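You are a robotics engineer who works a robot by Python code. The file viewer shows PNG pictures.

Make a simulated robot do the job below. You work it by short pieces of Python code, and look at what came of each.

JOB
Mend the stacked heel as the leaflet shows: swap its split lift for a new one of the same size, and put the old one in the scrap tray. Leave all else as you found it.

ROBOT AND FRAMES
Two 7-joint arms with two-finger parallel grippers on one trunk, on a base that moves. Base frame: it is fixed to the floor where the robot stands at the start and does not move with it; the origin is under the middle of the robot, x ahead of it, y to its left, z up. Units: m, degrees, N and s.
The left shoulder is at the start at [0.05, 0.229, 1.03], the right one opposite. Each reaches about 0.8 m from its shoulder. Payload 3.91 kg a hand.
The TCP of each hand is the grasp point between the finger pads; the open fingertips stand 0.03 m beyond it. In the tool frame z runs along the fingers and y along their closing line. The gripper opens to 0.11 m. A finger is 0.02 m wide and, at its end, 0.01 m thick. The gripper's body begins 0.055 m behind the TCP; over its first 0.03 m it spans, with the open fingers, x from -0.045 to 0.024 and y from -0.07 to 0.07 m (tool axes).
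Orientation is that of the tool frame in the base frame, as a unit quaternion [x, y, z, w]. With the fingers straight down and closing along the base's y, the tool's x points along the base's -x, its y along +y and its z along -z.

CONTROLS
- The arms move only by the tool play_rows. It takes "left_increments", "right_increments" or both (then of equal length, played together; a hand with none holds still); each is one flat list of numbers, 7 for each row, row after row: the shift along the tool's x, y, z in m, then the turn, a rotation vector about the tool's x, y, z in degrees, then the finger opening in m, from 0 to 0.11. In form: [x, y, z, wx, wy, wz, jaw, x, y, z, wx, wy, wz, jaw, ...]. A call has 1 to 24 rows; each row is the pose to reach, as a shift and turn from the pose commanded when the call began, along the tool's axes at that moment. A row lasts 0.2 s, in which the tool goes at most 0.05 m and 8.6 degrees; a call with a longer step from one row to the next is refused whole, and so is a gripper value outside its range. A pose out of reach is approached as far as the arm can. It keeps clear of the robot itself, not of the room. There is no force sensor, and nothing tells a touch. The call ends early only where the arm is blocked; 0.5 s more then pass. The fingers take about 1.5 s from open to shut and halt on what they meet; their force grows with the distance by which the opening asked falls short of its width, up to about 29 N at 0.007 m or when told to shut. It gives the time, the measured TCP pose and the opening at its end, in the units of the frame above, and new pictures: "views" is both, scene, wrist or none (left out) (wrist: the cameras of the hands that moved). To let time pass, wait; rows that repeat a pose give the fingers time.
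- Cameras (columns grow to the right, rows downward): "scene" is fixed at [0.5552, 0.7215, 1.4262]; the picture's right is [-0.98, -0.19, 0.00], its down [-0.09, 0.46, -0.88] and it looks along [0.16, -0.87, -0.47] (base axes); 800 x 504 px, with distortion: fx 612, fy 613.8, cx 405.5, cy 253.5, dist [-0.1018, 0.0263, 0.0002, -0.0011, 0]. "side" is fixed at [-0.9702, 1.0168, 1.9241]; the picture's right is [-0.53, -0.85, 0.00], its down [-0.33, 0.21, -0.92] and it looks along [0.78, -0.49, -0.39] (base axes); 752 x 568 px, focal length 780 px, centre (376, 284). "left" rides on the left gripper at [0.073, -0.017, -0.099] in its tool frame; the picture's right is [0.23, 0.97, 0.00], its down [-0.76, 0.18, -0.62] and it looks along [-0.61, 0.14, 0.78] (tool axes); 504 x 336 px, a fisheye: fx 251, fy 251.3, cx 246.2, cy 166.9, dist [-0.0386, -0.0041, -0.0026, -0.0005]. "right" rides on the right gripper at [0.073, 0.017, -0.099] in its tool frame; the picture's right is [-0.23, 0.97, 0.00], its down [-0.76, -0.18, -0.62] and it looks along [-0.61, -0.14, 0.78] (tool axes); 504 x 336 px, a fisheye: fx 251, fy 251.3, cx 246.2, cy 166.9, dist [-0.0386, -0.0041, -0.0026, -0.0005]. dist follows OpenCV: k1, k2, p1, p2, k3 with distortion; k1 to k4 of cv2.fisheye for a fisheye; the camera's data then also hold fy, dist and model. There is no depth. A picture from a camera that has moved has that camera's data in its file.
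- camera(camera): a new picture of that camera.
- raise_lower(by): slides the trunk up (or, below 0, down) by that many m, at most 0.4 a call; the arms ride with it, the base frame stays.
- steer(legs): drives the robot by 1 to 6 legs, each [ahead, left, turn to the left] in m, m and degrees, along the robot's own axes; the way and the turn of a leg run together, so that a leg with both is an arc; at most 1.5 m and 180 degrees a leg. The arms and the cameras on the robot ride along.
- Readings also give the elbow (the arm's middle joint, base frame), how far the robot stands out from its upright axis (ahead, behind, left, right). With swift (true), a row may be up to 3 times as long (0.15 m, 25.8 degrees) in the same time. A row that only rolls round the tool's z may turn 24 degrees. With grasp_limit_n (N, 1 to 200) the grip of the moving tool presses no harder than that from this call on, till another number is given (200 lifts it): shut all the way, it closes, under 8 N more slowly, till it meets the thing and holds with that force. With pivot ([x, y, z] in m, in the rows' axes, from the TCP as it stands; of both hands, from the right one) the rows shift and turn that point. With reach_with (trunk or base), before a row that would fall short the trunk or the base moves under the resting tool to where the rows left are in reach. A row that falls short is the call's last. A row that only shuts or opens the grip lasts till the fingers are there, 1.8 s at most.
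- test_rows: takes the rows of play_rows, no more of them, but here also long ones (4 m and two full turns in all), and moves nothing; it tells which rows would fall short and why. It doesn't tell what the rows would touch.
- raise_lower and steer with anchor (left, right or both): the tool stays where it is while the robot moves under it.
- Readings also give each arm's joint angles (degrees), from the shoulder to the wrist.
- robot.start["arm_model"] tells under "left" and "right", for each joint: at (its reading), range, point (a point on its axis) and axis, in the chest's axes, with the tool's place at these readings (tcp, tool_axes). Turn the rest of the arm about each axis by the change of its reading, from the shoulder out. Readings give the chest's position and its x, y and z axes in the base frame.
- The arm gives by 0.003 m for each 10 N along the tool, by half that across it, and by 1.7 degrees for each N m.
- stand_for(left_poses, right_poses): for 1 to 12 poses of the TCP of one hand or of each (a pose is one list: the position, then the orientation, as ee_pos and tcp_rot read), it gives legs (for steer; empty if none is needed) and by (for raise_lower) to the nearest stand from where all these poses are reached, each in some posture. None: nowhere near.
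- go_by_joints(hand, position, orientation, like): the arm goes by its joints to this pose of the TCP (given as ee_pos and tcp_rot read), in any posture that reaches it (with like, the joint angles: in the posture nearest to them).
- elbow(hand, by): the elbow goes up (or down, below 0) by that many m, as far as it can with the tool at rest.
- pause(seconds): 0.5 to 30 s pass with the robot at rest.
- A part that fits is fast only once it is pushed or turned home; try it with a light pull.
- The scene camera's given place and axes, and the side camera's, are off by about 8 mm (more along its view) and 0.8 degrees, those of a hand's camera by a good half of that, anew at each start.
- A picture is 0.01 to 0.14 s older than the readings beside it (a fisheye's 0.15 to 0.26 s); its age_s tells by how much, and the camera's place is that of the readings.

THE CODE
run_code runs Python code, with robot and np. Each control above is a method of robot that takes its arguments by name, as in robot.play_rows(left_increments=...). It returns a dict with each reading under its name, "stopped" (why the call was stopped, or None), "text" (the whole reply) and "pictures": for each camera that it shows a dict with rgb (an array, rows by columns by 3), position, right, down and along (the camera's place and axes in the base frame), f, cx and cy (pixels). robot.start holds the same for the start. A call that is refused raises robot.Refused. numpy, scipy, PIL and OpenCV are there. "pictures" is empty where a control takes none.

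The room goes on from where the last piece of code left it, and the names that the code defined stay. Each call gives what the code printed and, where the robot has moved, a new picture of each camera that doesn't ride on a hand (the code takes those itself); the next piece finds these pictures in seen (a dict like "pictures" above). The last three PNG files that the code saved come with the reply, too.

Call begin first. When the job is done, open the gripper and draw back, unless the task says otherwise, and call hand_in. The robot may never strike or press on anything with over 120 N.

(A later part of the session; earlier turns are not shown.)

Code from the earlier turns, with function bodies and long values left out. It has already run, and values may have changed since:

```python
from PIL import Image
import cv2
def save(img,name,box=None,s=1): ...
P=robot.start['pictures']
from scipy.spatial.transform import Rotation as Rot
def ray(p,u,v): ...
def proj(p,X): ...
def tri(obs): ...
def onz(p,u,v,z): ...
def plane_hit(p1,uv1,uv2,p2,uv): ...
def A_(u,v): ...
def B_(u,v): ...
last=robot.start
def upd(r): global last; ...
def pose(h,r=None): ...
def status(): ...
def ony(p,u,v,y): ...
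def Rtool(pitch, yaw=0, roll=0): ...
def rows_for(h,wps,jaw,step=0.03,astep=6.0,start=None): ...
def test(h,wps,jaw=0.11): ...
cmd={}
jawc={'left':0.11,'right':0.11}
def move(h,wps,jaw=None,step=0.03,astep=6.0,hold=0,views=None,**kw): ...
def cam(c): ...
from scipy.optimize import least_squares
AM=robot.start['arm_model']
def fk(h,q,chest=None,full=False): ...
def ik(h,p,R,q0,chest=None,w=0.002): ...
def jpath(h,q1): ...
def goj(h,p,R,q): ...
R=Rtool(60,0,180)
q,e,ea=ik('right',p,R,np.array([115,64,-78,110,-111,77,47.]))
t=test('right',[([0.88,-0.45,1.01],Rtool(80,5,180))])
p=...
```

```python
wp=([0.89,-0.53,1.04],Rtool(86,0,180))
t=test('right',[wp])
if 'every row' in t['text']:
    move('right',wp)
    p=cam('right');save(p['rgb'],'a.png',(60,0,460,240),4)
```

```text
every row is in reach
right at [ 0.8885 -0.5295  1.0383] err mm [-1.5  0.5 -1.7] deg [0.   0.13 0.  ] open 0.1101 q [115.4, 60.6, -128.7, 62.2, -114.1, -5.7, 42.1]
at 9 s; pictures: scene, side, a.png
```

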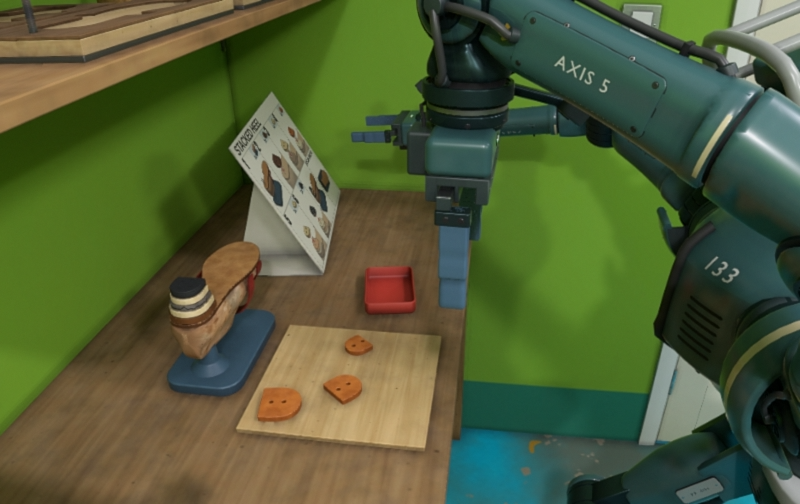

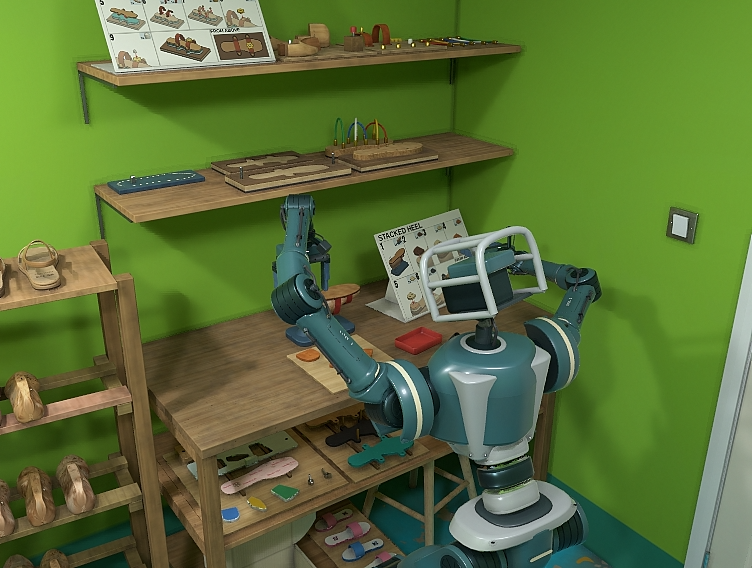

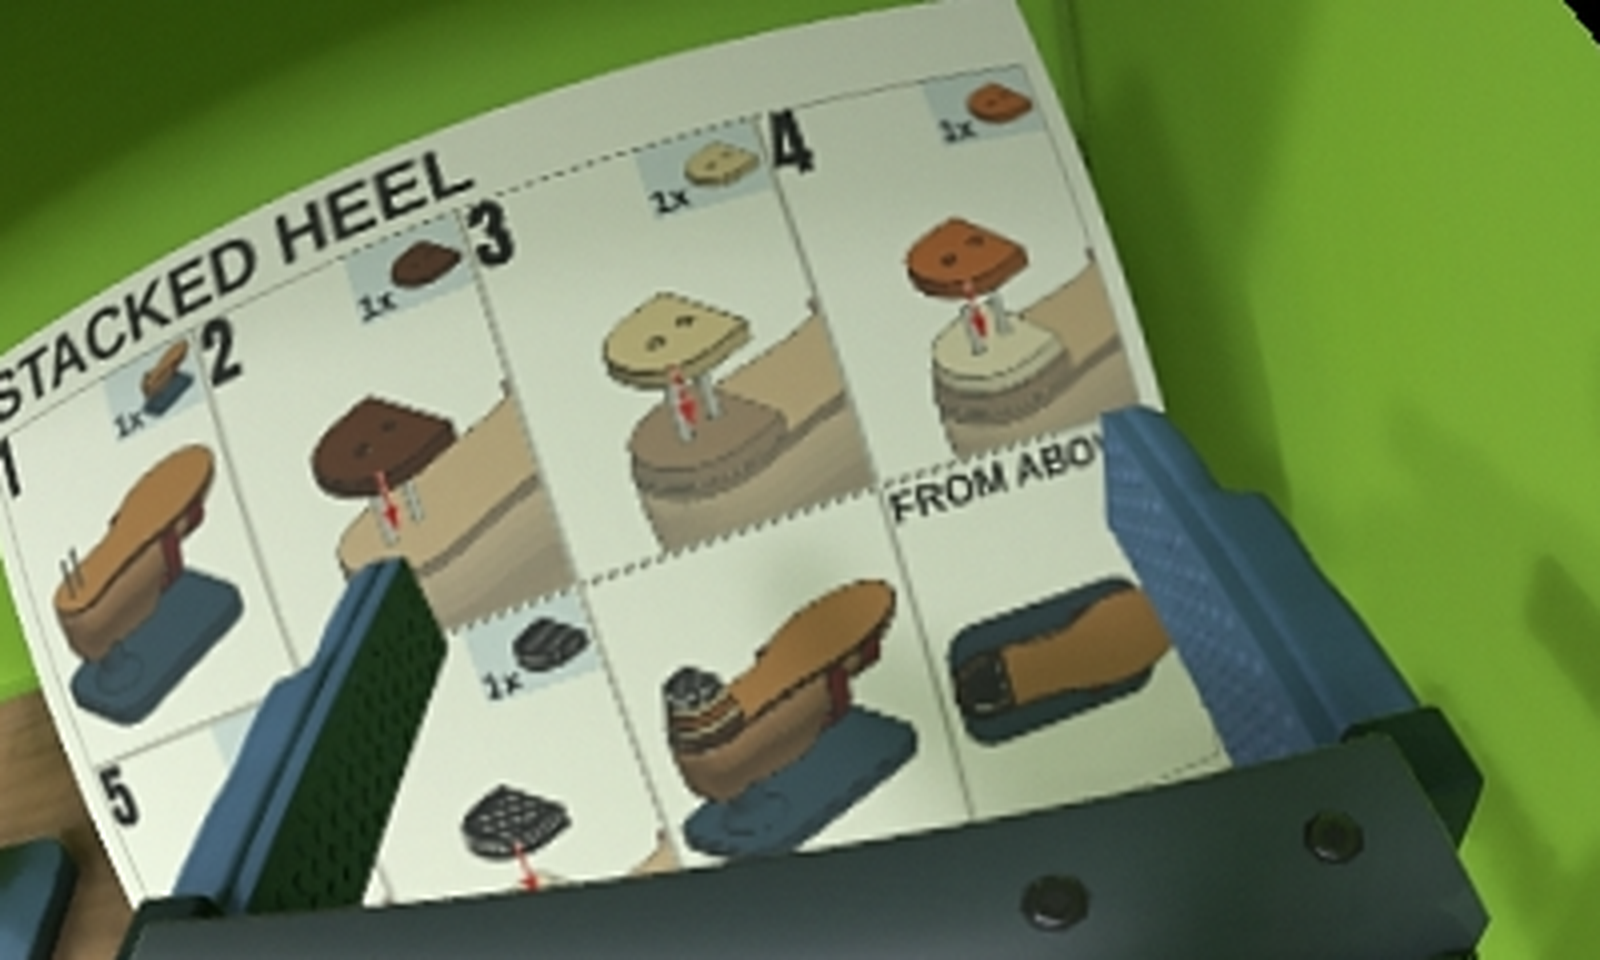

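```python
move('right',([0.70,-0.22,1.12],Rtool(55,10,180)))
p=np.array([0.66,0.33,1.17]);R=Rtool(55,-10,180)
q,e,ea=ik('left',p,R,np.array([119,57,-83,112,-113,79,55.]));print(q,e,ea)
jpath('left',q)
r0=P['right'];l0=P['left']
print('stool foot',onz(r0,485/2,167/2,0),onz(l0,287/2,110/2,0),tri([(r0,485/2,167/2),(l0,287/2,110/2)]))
print('slipper board',tri([(r0,515/2,153/2),(l0,306/2,105/2)]))
print('table leg',tri([(r0,738/2,100/2),(l0,568/2,126/2)]))
```

```text
right at [ 0.6984 -0.2217  1.1187] err mm [-1.6 -1.7 -1.3] deg [-0.13  0.21 -0.09] open 0.1101 q [144.6, 57.1, -115.3, 115.7, -96.9, 60.5, 53.0]
[116.2503  72.7211 -69.4113 110.4326 -93.2962  81.812   30.0585] 3.1796578730524942e-06 0.007996001867424496
0.0 [0.6037 0.258  1.1906] wrist [0.6035 0.2583 1.3806] elbow [0.3558 0.3905 1.2729]
0.2 [0.641  0.4984 1.3094] wrist [0.4964 0.4119 1.397 ] elbow [0.2426 0.4565 1.2418]
0.4 [0.5831 0.6083 1.3993] wrist [0.4293 0.517  1.335 ] elbow [0.187  0.5059 1.1572]
0.6 [0.5918 0.5113 1.3749] wrist [0.4414 0.5392 1.2622] elbow [0.2069 0.5338 1.074 ]
0.8 [0.6321 0.3484 1.2513] wrist [0.491  0.4755 1.2454] elbow [0.2769 0.538  1.0437]
1.0 [0.66 0.33 1.17] wrist [0.5067 0.3571 1.2789] elbow [0.3434 0.5194 1.0853]
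stool foot [ 0.7049 -0.2348  0.    ] [ 0.7043 -0.2446  0.    ] (array([ 0.694 , -0.2317,  0.0336]), [0.0005158173692473022, 0.0005158173692473679])
slipper board (array([ 0.6425, -0.1424,  0.138 ]), [0.004042023082998026, 0.004042023082997973])
table leg (array([0.6008, 0.4947, 0.0579]), [0.0022834887677233504, 0.0022834887677232])
at 12 s; pictures: scene, side
```

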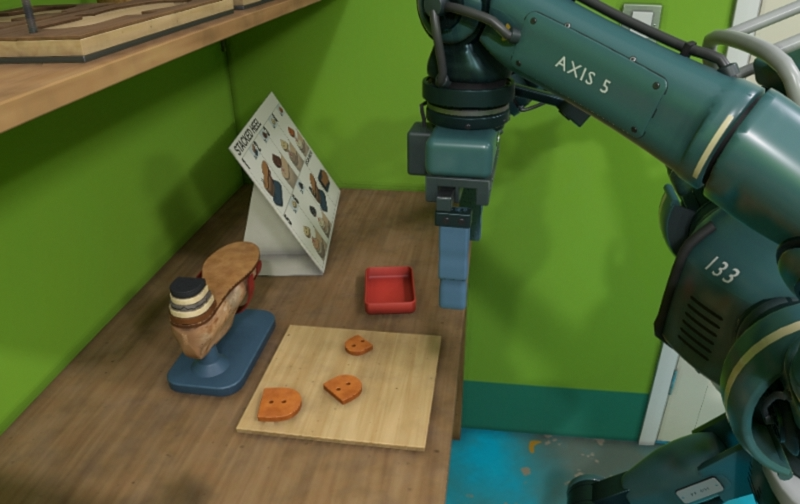

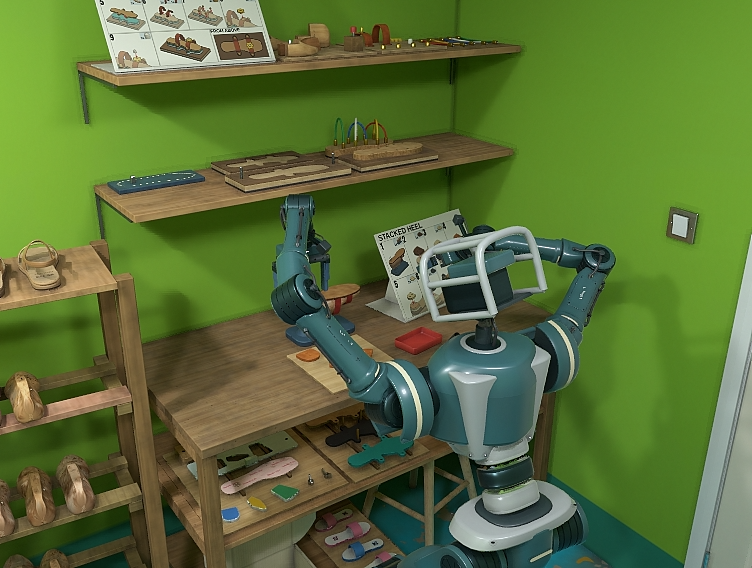

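```python
upd(robot.steer(legs=[[-0.2,0,0]]));cmd.clear()
p=np.array([0.46,0.28,1.17]);R=Rtool(55,-10,180)
q,e,ea=ik('left',p,R,np.array([116,72,-69,110,-93,81,30.]));print(q,e,ea)
goj('left',p,R,q)
status()
```

```text
[119.7258  66.6632 -73.5627 113.176  -95.6164  81.9696  39.031 ] 3.4071513975135747e-06 0.007900545201446445
left [0.4591, 0.279, 1.1693] [0.883, -0.076, 0.461, 0.039] [0.6, 126.9, 29.4, 113.4, -73.1, 49.3, 35.7] [0.062, 0.4706, 1.2257]
time_s 19.5
left_ee_pos [0.4591, 0.279, 1.1693]
left_tcp_rot [0.883, -0.076, 0.461, 0.039]
left_opening 0.1102
left_joint angles [0.6, 126.9, 29.4, 113.4, -73.1, 49.3, 35.7]
left_elbow [0.062, 0.4706, 1.2257]
right_ee_pos [0.4957, -0.2203, 1.1192]
right_tcp_rot [0.885, 0.077, 0.458, -0.039]
right_opening 0.1101
right_joint angles [144.5, 57.2, -115.3, 115.8, -97.1, 60.3, 53.1]
right_elbow [0.1589, -0.4771, 1.1758]
robot x, y, heading [-0.0065, -0.0031, 0.0]
stands out [0.542, 0.295, 0.546, 0.549]
chest position [-0.0049, 0.0002, 1.0306]
at 19 s; pictures: scene, side
```

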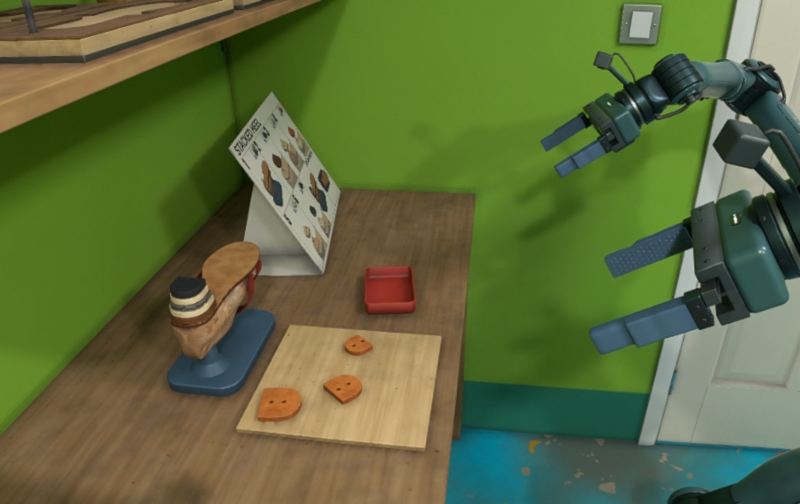

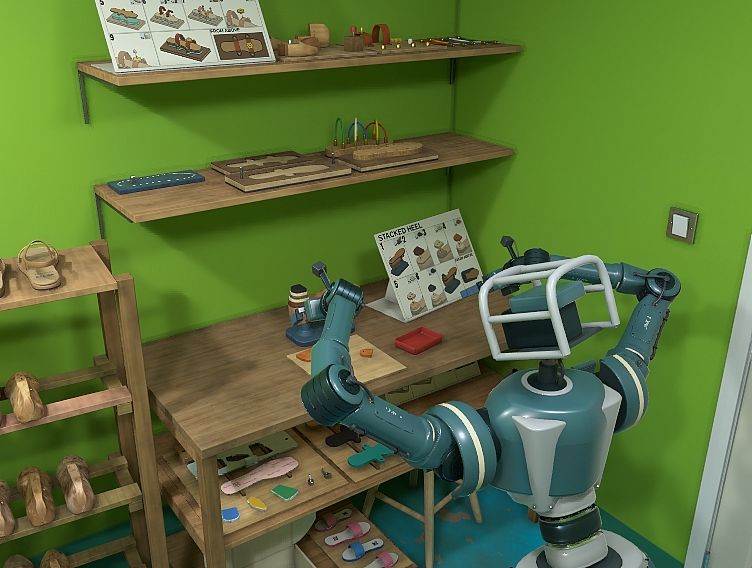

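```python
p=np.array([0.45,0.30,1.0]);R=Rtool(60,-10,180)
q,e,ea=ik('left',p,R,np.array([70,60,-60,110,-93,81,30.]));print(q,e,ea)
try:
    goj('left',p,R,q)
except robot.Refused as ex: print(ex)
```

```text
[  63.0062   86.2099  -47.0859  135.0495 -120.668    56.8579   47.5993] 1.9411901967909484e-05 0.025514032406239683
left [0.4488, 0.2986, 1.0007] [0.863, -0.078, 0.497, 0.043] [47.7, 84.7, -31.1, 135.1, -120.9, 58.5, 46.2] [0.0861, 0.5367, 1.0164]
at 22 s; pictures: scene, side
```

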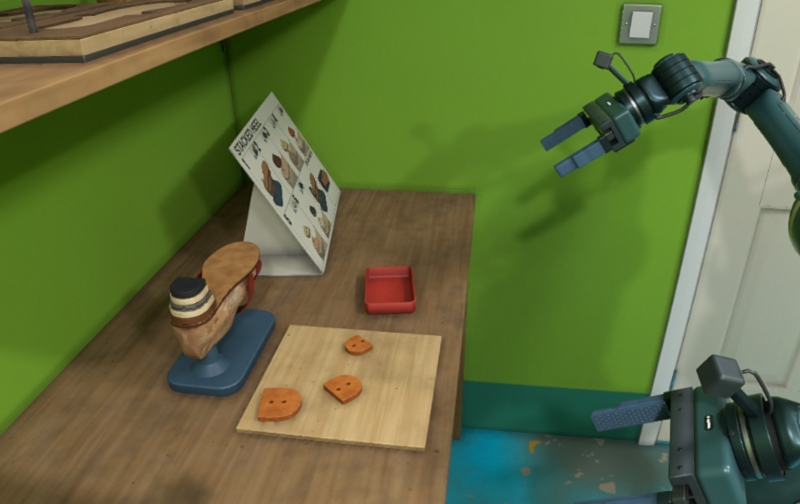

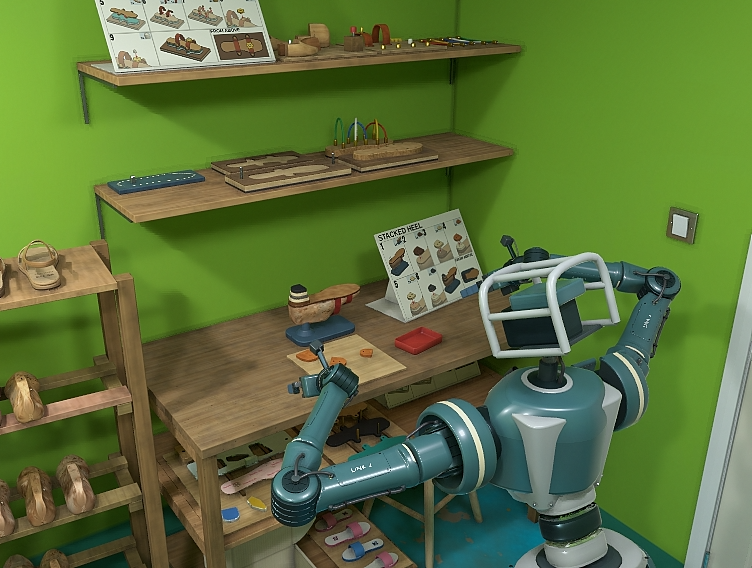

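```python
print('rack post',ony(seen['side'],125,275,0.62),ony(seen['side'],125,275,0.7),ony(seen['side'],100,243,0.62))
upd(robot.raise_lower(by=0.07))
move('left',([0.52,0.26,1.08],Rtool(55,-10,180))) if not cmd.clear() else None
upd(robot.steer(legs=[[0.0,0.125,0],[0.28,0,0]]));cmd.clear()
status()
```

```text
rack post [0.793  0.62   1.2233] [0.4375 0.7    1.3646] [1.0232 0.62   1.2327]
left at [0.5192 0.2604 1.0805] err mm [-0.8  0.4  0.5] deg [-0.15  0.03  0.35] open 0.1102 q [61.9, 58.2, -37.2, 120.3, -125.6, 79.2, 38.6]
time_s 28.5
left_ee_pos [0.8032, 0.3886, 1.0801]
left_tcp_rot [0.883, -0.074, 0.462, 0.04]
left_opening 0.1102
left_joint angles [61.8, 58.2, -37.2, 120.3, -125.7, 79.1, 38.7]
left_elbow [0.4882, 0.6122, 1.0276]
right_ee_pos [0.782, -0.0928, 1.1889]
right_tcp_rot [0.884, 0.08, 0.459, -0.041]
right_opening 0.1101
right_joint angles [144.8, 57.0, -115.5, 115.6, -96.8, 60.2, 52.9]
right_elbow [0.446, -0.3529, 1.2447]
robot x, y, heading [0.2791, 0.1237, 0.0]
stands out [0.566, 0.295, 0.56, 0.549]
chest position [0.2795, 0.1263, 1.0983]
at 28 s; pictures: scene, side
```

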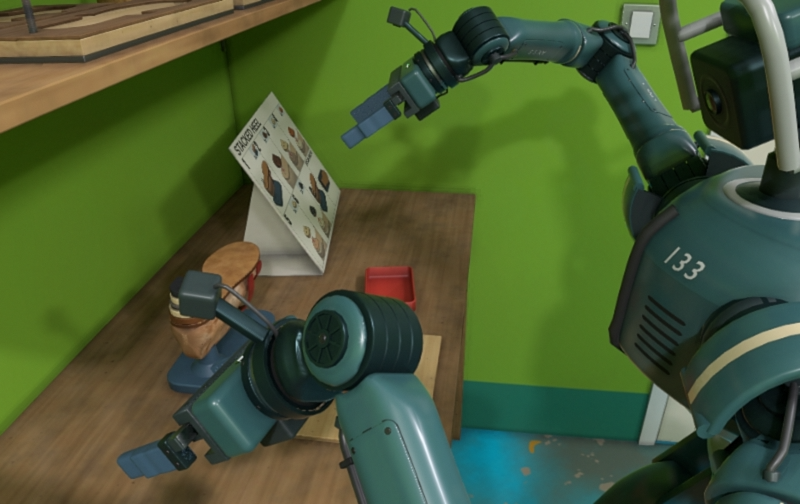

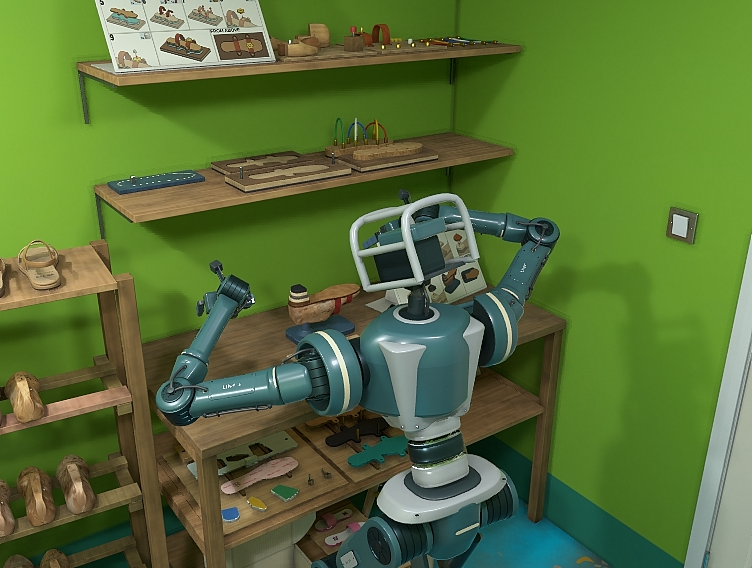

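```python
pics={}
def shot(c,name,box=None,s=3,fn=None):
    p=cam(c);p['tool']=pose(c) if c in('left','right') else None;pics[name]=p
    if fn: save(p['rgb'],fn,box,s)
    return p
w1=([0.86,0.06,1.08],Rtool(60,10,180));w2=([0.965,0.078,1.07],Rtool(40,10,180))
t=test('right',[w1,w2])
move('right',w1);shot('right','h1',fn='a.png')
if 'every row' in t['text']:
    move('right',w2);shot('right','h2',fn='b.png')
```

```text
every row is in reach
right at [0.8604 0.0591 1.0816] err mm [ 0.4 -0.9  1.6] deg [-0.13  0.01 -0.14] open 0.1101 q [123.5, 28.0, -116.5, 106.2, -127.6, 54.8, 88.3]
right at [0.9656 0.0763 1.0701] err mm [ 0.6 -1.7  0.1] deg [0.1  0.23 0.05] open 0.1101 q [113.0, 10.4, -110.9, 58.9, -87.9, 56.7, 42.4]
at 32 s; pictures: scene, side, a.png, b.png
```

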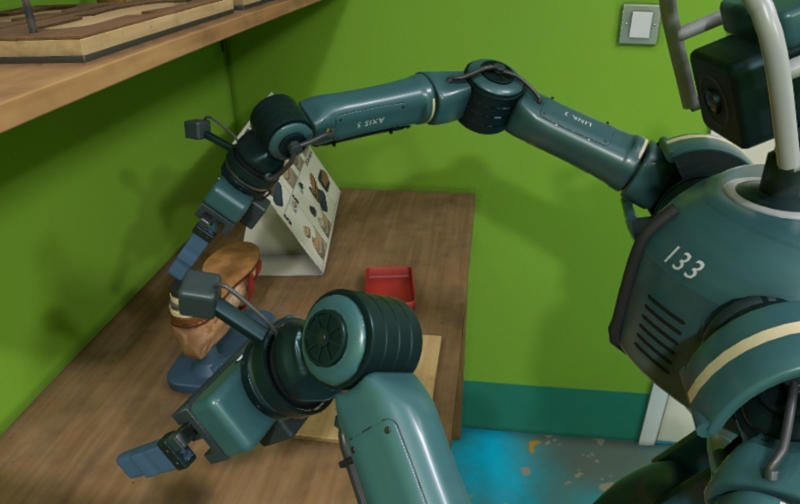

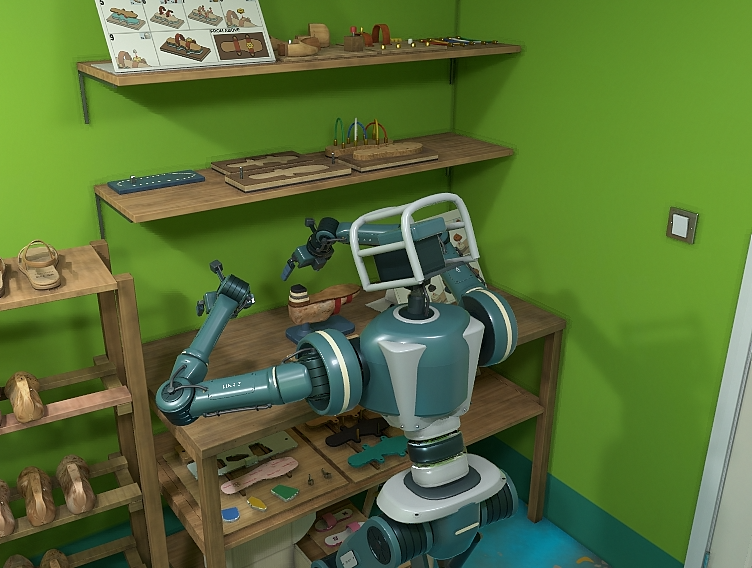

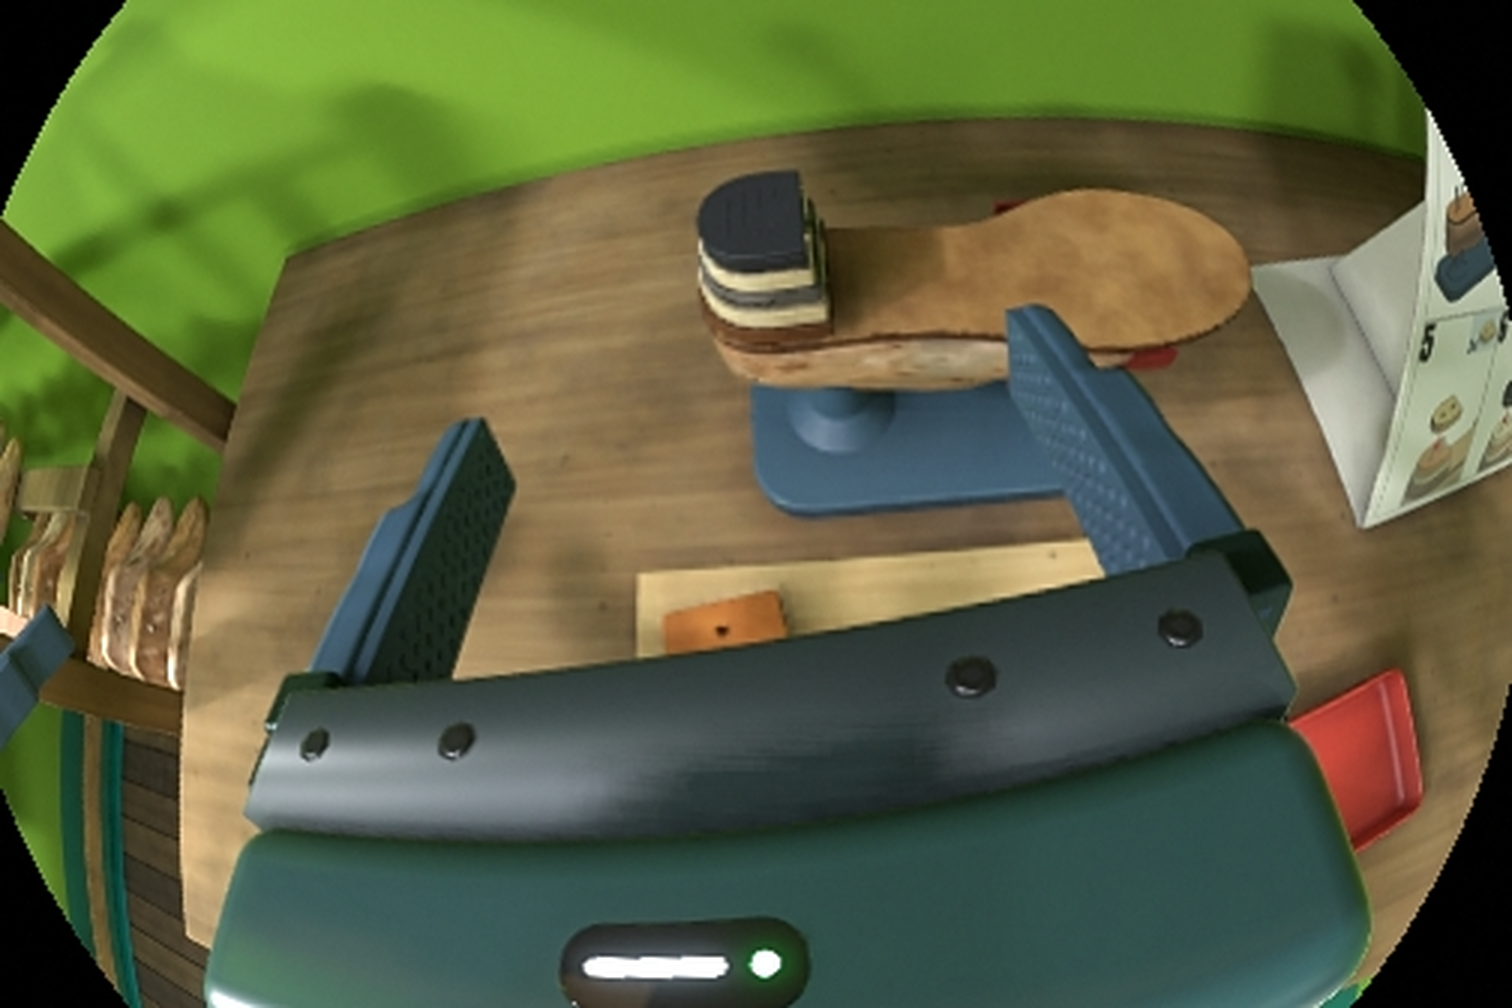

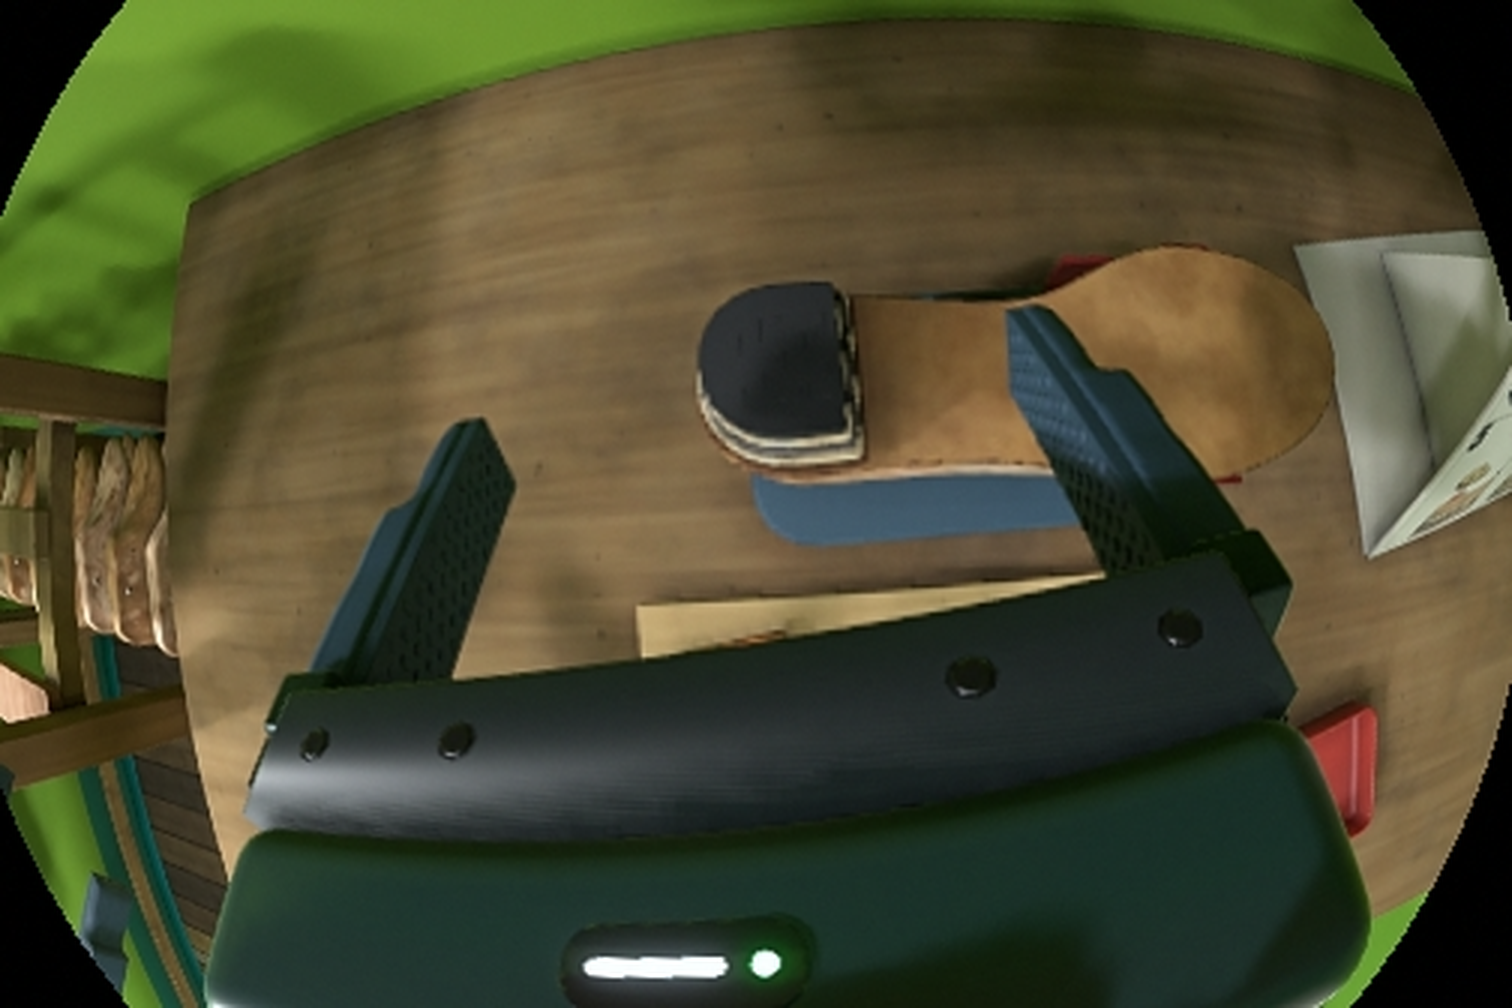

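```python
def ortho(p,c,z,half=0.05,n=900,grid=0.01,rgb=None):
    # top view on plane z: up = +x, left = +y
    g=np.linspace(half,-half,n)
    X,Y=np.meshgrid(c[0]+g,c[1]+g,indexing='ij')
    uv=proj(p,np.c_[X.ravel(),Y.ravel(),np.full(n*n,z)]).reshape(n,n,2).astype(np.float32)
    im=cv2.remap(p['rgb'] if rgb is None else rgb,uv[...,0],uv[...,1],cv2.INTER_CUBIC)
    if grid:
        for k in np.arange(np.ceil((c[0]-half)/grid),(c[0]+half)/grid):
            r_=int((c[0]+half-k*grid)/(2*half)*(n-1));cv2.line(im,(0,r_),(12,r_),(255,255,0),1);cv2.putText(im,'%.2f'%(k*grid),(14,r_+4),0,0.4,(255,255,0),1)
        for k in np.arange(np.ceil((c[1]-half)/grid),(c[1]+half)/grid):
            c_=int((c[1]+half-k*grid)/(2*half)*(n-1));cv2.line(im,(c_,0),(c_,12),(255,255,0),1);cv2.putText(im,'%.2f'%(k*grid),(c_-14,24),0,0.4,(255,255,0),1)
    return im
def zoom(p,X,hw=50,s=8,gam=1.0):
    u,v=proj(p,X)[0];u0,v0=int(round(u))-hw,int(round(v))-hw
    im=Image.fromarray(p['rgb']).crop((u0,v0,u0+2*hw,v0+2*hw)).resize((2*hw*s,2*hw*s),Image.BICUBIC)
    a=np.array(im)
    if gam!=1: a=(255*(a/255.)**gam).astype(np.uint8)
    return a,(u0,v0)
H0=np.array([0.982,0.078,0.99])
move('right',([0.975,0.08,1.04],Rtool(40,0,180)));shot('right','h3')
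move('right',[([0.94,0.08,1.05],Rtool(60,0,180)),([0.92,0.08,1.0],Rtool(80,0,180))]);shot('right','h4')
move('right',([0.90,0.05,1.01],Rtool(78,25,180)));shot('right','h5')
for n,f in zip(['h3','h4','h5'],'abc'):
    a,o=zoom(pics[n],H0,60,8,0.8);print(n,o);save(a,f+'.png')
```

```text
right at [0.9754 0.0779 1.0405] err mm [ 0.4 -2.1  0.5] deg [0.11 0.12 0.04] open 0.1101 q [110.8, 5.9, -114.6, 55.1, -91.7, 57.8, 54.1]
right at [0.9194 0.0792 1.0006] err mm [-0.6 -0.8  0.6] deg [-0.09 -0.02 -0.07] open 0.1101 q [111.6, 10.9, -130.9, 93.8, -161.2, 66.2, 124.3]
time_s: 35.9
left_ee_pos: [0.8034, 0.3887, 1.0802]
left_tcp_rot: [0.884, -0.074, 0.46, 0.04]
left_opening: 0.1102
left_joint angles: [61.8, 58.2, -37.2, 120.3, -125.7, 79.0, 38.7]
left_elbow: [0.4887, 0.6115, 1.0327]
right_ee_pos: [0.9124, 0.0715, 1.0041]
right_tcp_rot: [0.768, 0.048, 0.637, -0.039]
right_opening: 0.1101
right_joint angles: [122.8, 5.4, -146.4, 98.4, -164.2, 55.8, 141.7]
right_elbow: [0.5988, -0.1212, 1.2523]
right hand out of reach, approached as far as the arm can: row 2 (row 2: joint 3, 5 at its end (1 is at the shoulder); short by 0.004 m and 3.0 degrees)
right joints allow a turn about the tool's z of: [30.0, -310.0]
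trunk travel left (down, up): [-0.32, 0.183]
robot x, y, heading: [0.2774, 0.1263, 0.2]
stands out: [0.672, 0.295, 0.56, 0.307]
chest position: [0.2802, 0.1271, 1.0999]
chest axes: [[1.0, 0.0033, 0.0001], [-0.0033, 1.0, -0.0002], [-0.0001, 0.0002, 1.0]]
right at [0.9124 0.0715 1.0041] err mm [12.4 21.5 -5.9] deg [  0.3   -1.31 -17.91] open 0.1101 q [122.8, 5.4, -146.4, 98.4, -164.2, 55.8, 141.7]
h3 (196, 95)
h4 (185, 47)
h5 (189, 44)
at 36 s; pictures: scene, side, a.png, b.png, c.png
```

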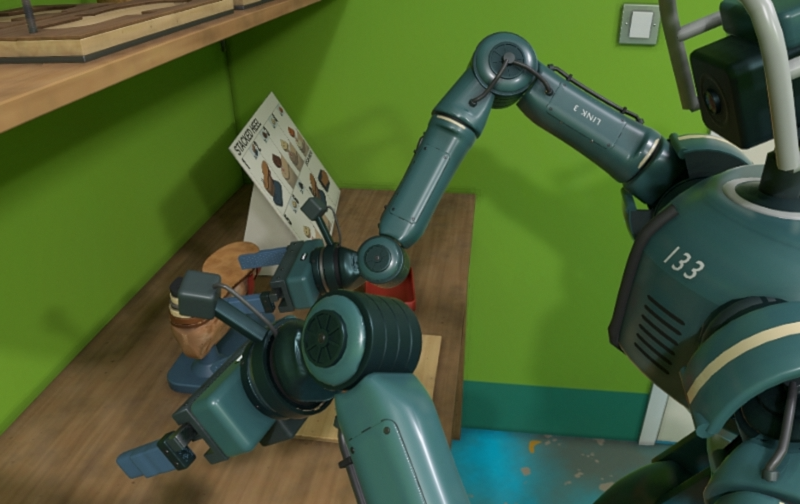

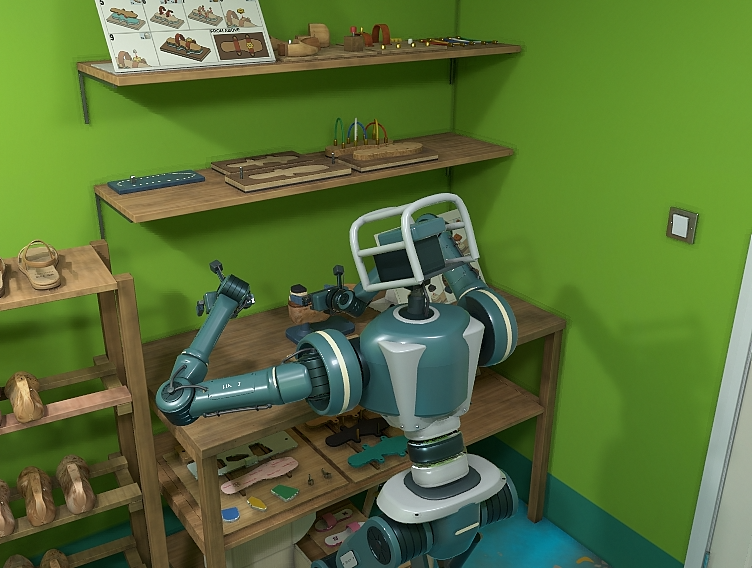

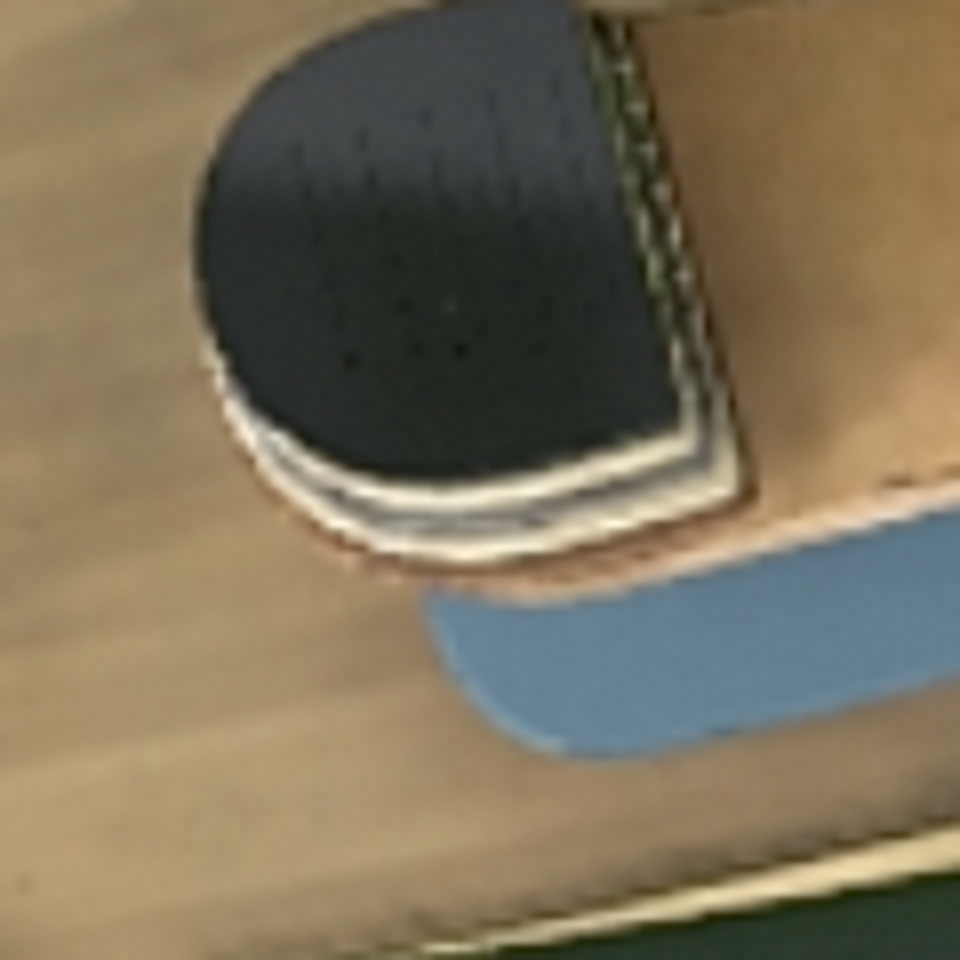

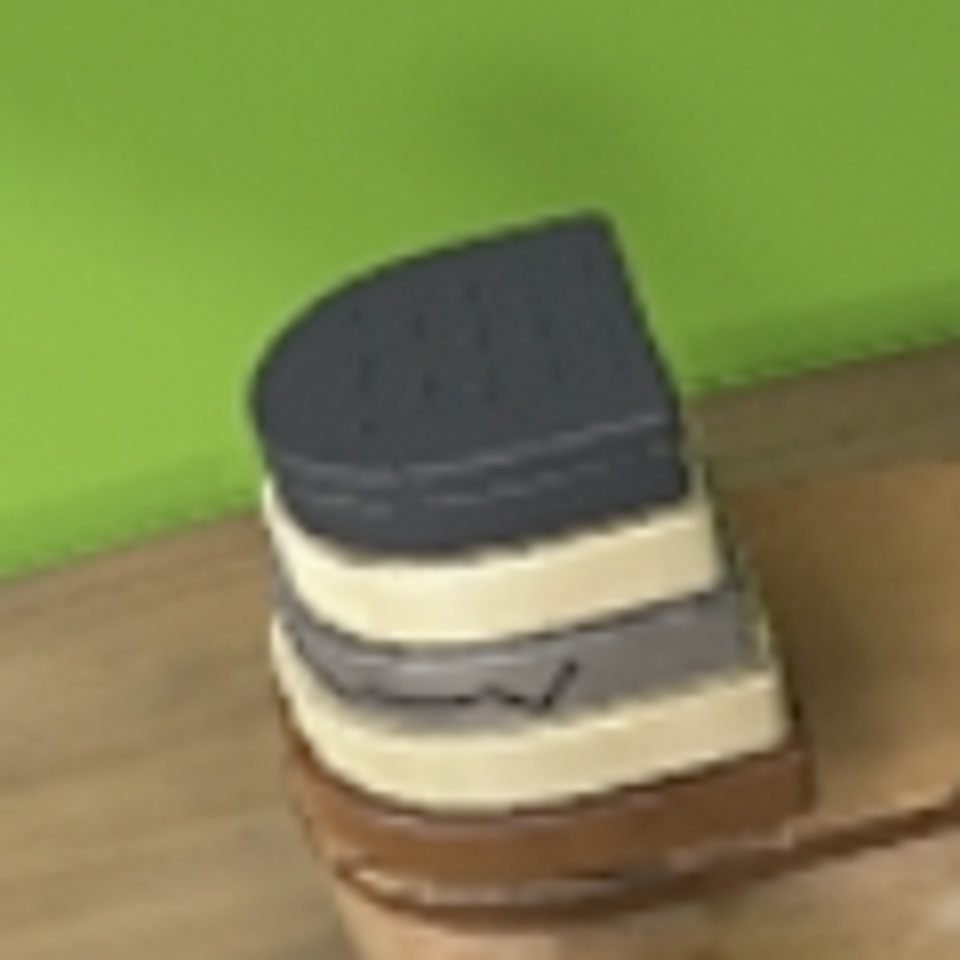

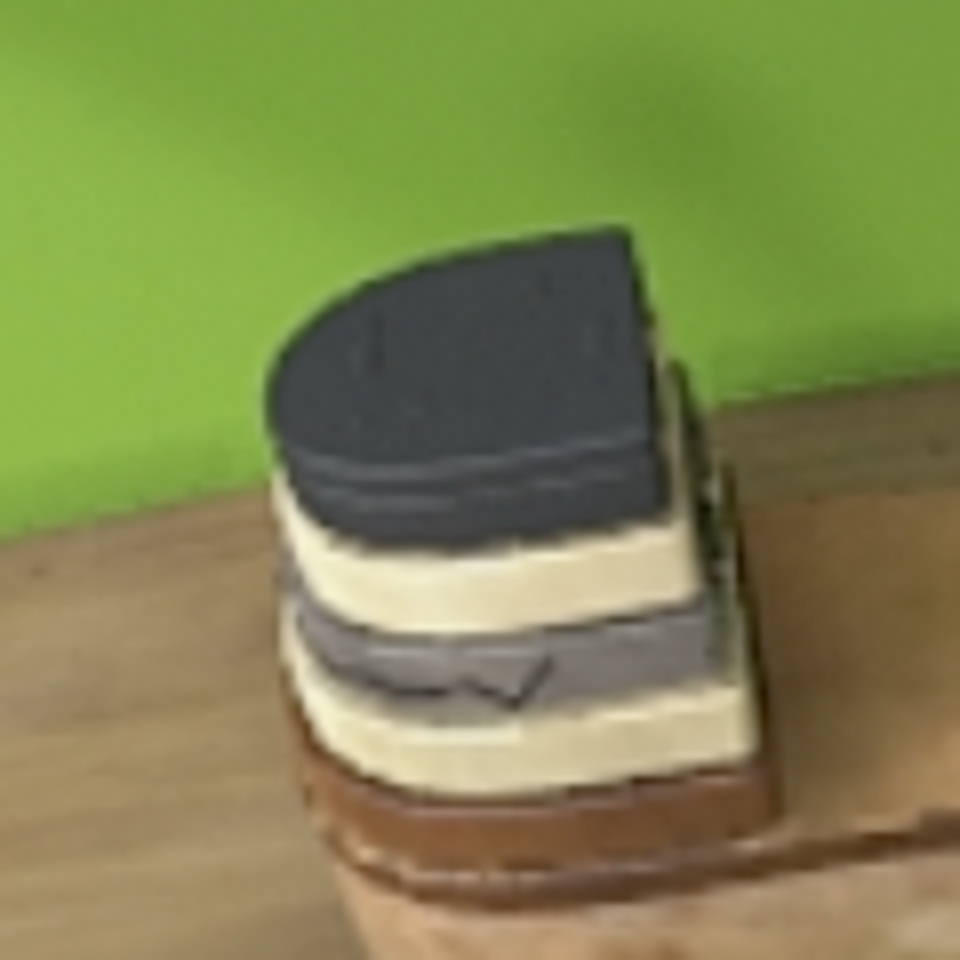

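```python
move('right',[([0.88,0.07,1.05],Rtool(55,0,180))])
r=upd(robot.elbow(hand='right',by=-0.08));cmd.pop('right',None);print(r['right_joint angles'],r['right_elbow'])
views={'b1':([0.80,0.06,0.96],Rtool(40,0,180)),'b2':([0.77,0.06,0.90],Rtool(40,0,180)),'b3':([0.76,0.03,0.92],Rtool(30,35,180)),'b4':([0.74,0.0,0.93],Rtool(45,-20,180))}
for k,w in views.items():
    t=test('right',[w])
    if 'every row' in t['text']:
        move('right',w);shot('right',k)
for n,f in zip(['b1','b2','b3'],'abc'):
    if n in pics: save(pics[n]['rgb'],f+'.png',None,2.5)
```

```text
right at [0.8819 0.0707 1.0498] err mm [ 1.9  0.7 -0.2] deg [ 0.    0.33 -0.  ] open 0.1101 q [128.8, 13.6, -129.2, 96.3, -115.4, 51.5, 97.3]
[113.1, 21.9, -108.0, 96.2, -125.4, 67.1, 86.7] [0.6031, -0.1973, 1.2097]
every row is in reach
right at [0.7999 0.058  0.9594] err mm [-0.1 -2.  -0.6] deg [0.11 0.01 0.04] open 0.1101 q [107.5, 26.8, -108.7, 110.1, -120.3, 71.6, 91.7]
every row is in reach
right at [0.77   0.0578 0.8989] err mm [ 0.  -2.2 -1.1] deg [0.18 0.01 0.19] open 0.1101 q [101.7, 26.2, -113.2, 115.3, -130.4, 72.3, 101.3]
every row is in reach
right at [0.7607 0.0292 0.9197] err mm [ 0.7 -0.8 -0.3] deg [ 0.13 -0.13  0.23] open 0.1101 q [109.3, 40.4, -115.9, 115.2, -104.5, 48.9, 46.5]
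every row is in reach
right at [ 0.7411 -0.001   0.9289] err mm [ 1.1 -1.  -1.1] deg [-0.01  0.26  0.28] open 0.1101 q [106.5, 29.0, -113.9, 123.9, -127.6, 89.3, 119.4]
at 45 s; pictures: scene, side, a.png, b.png, c.png
```

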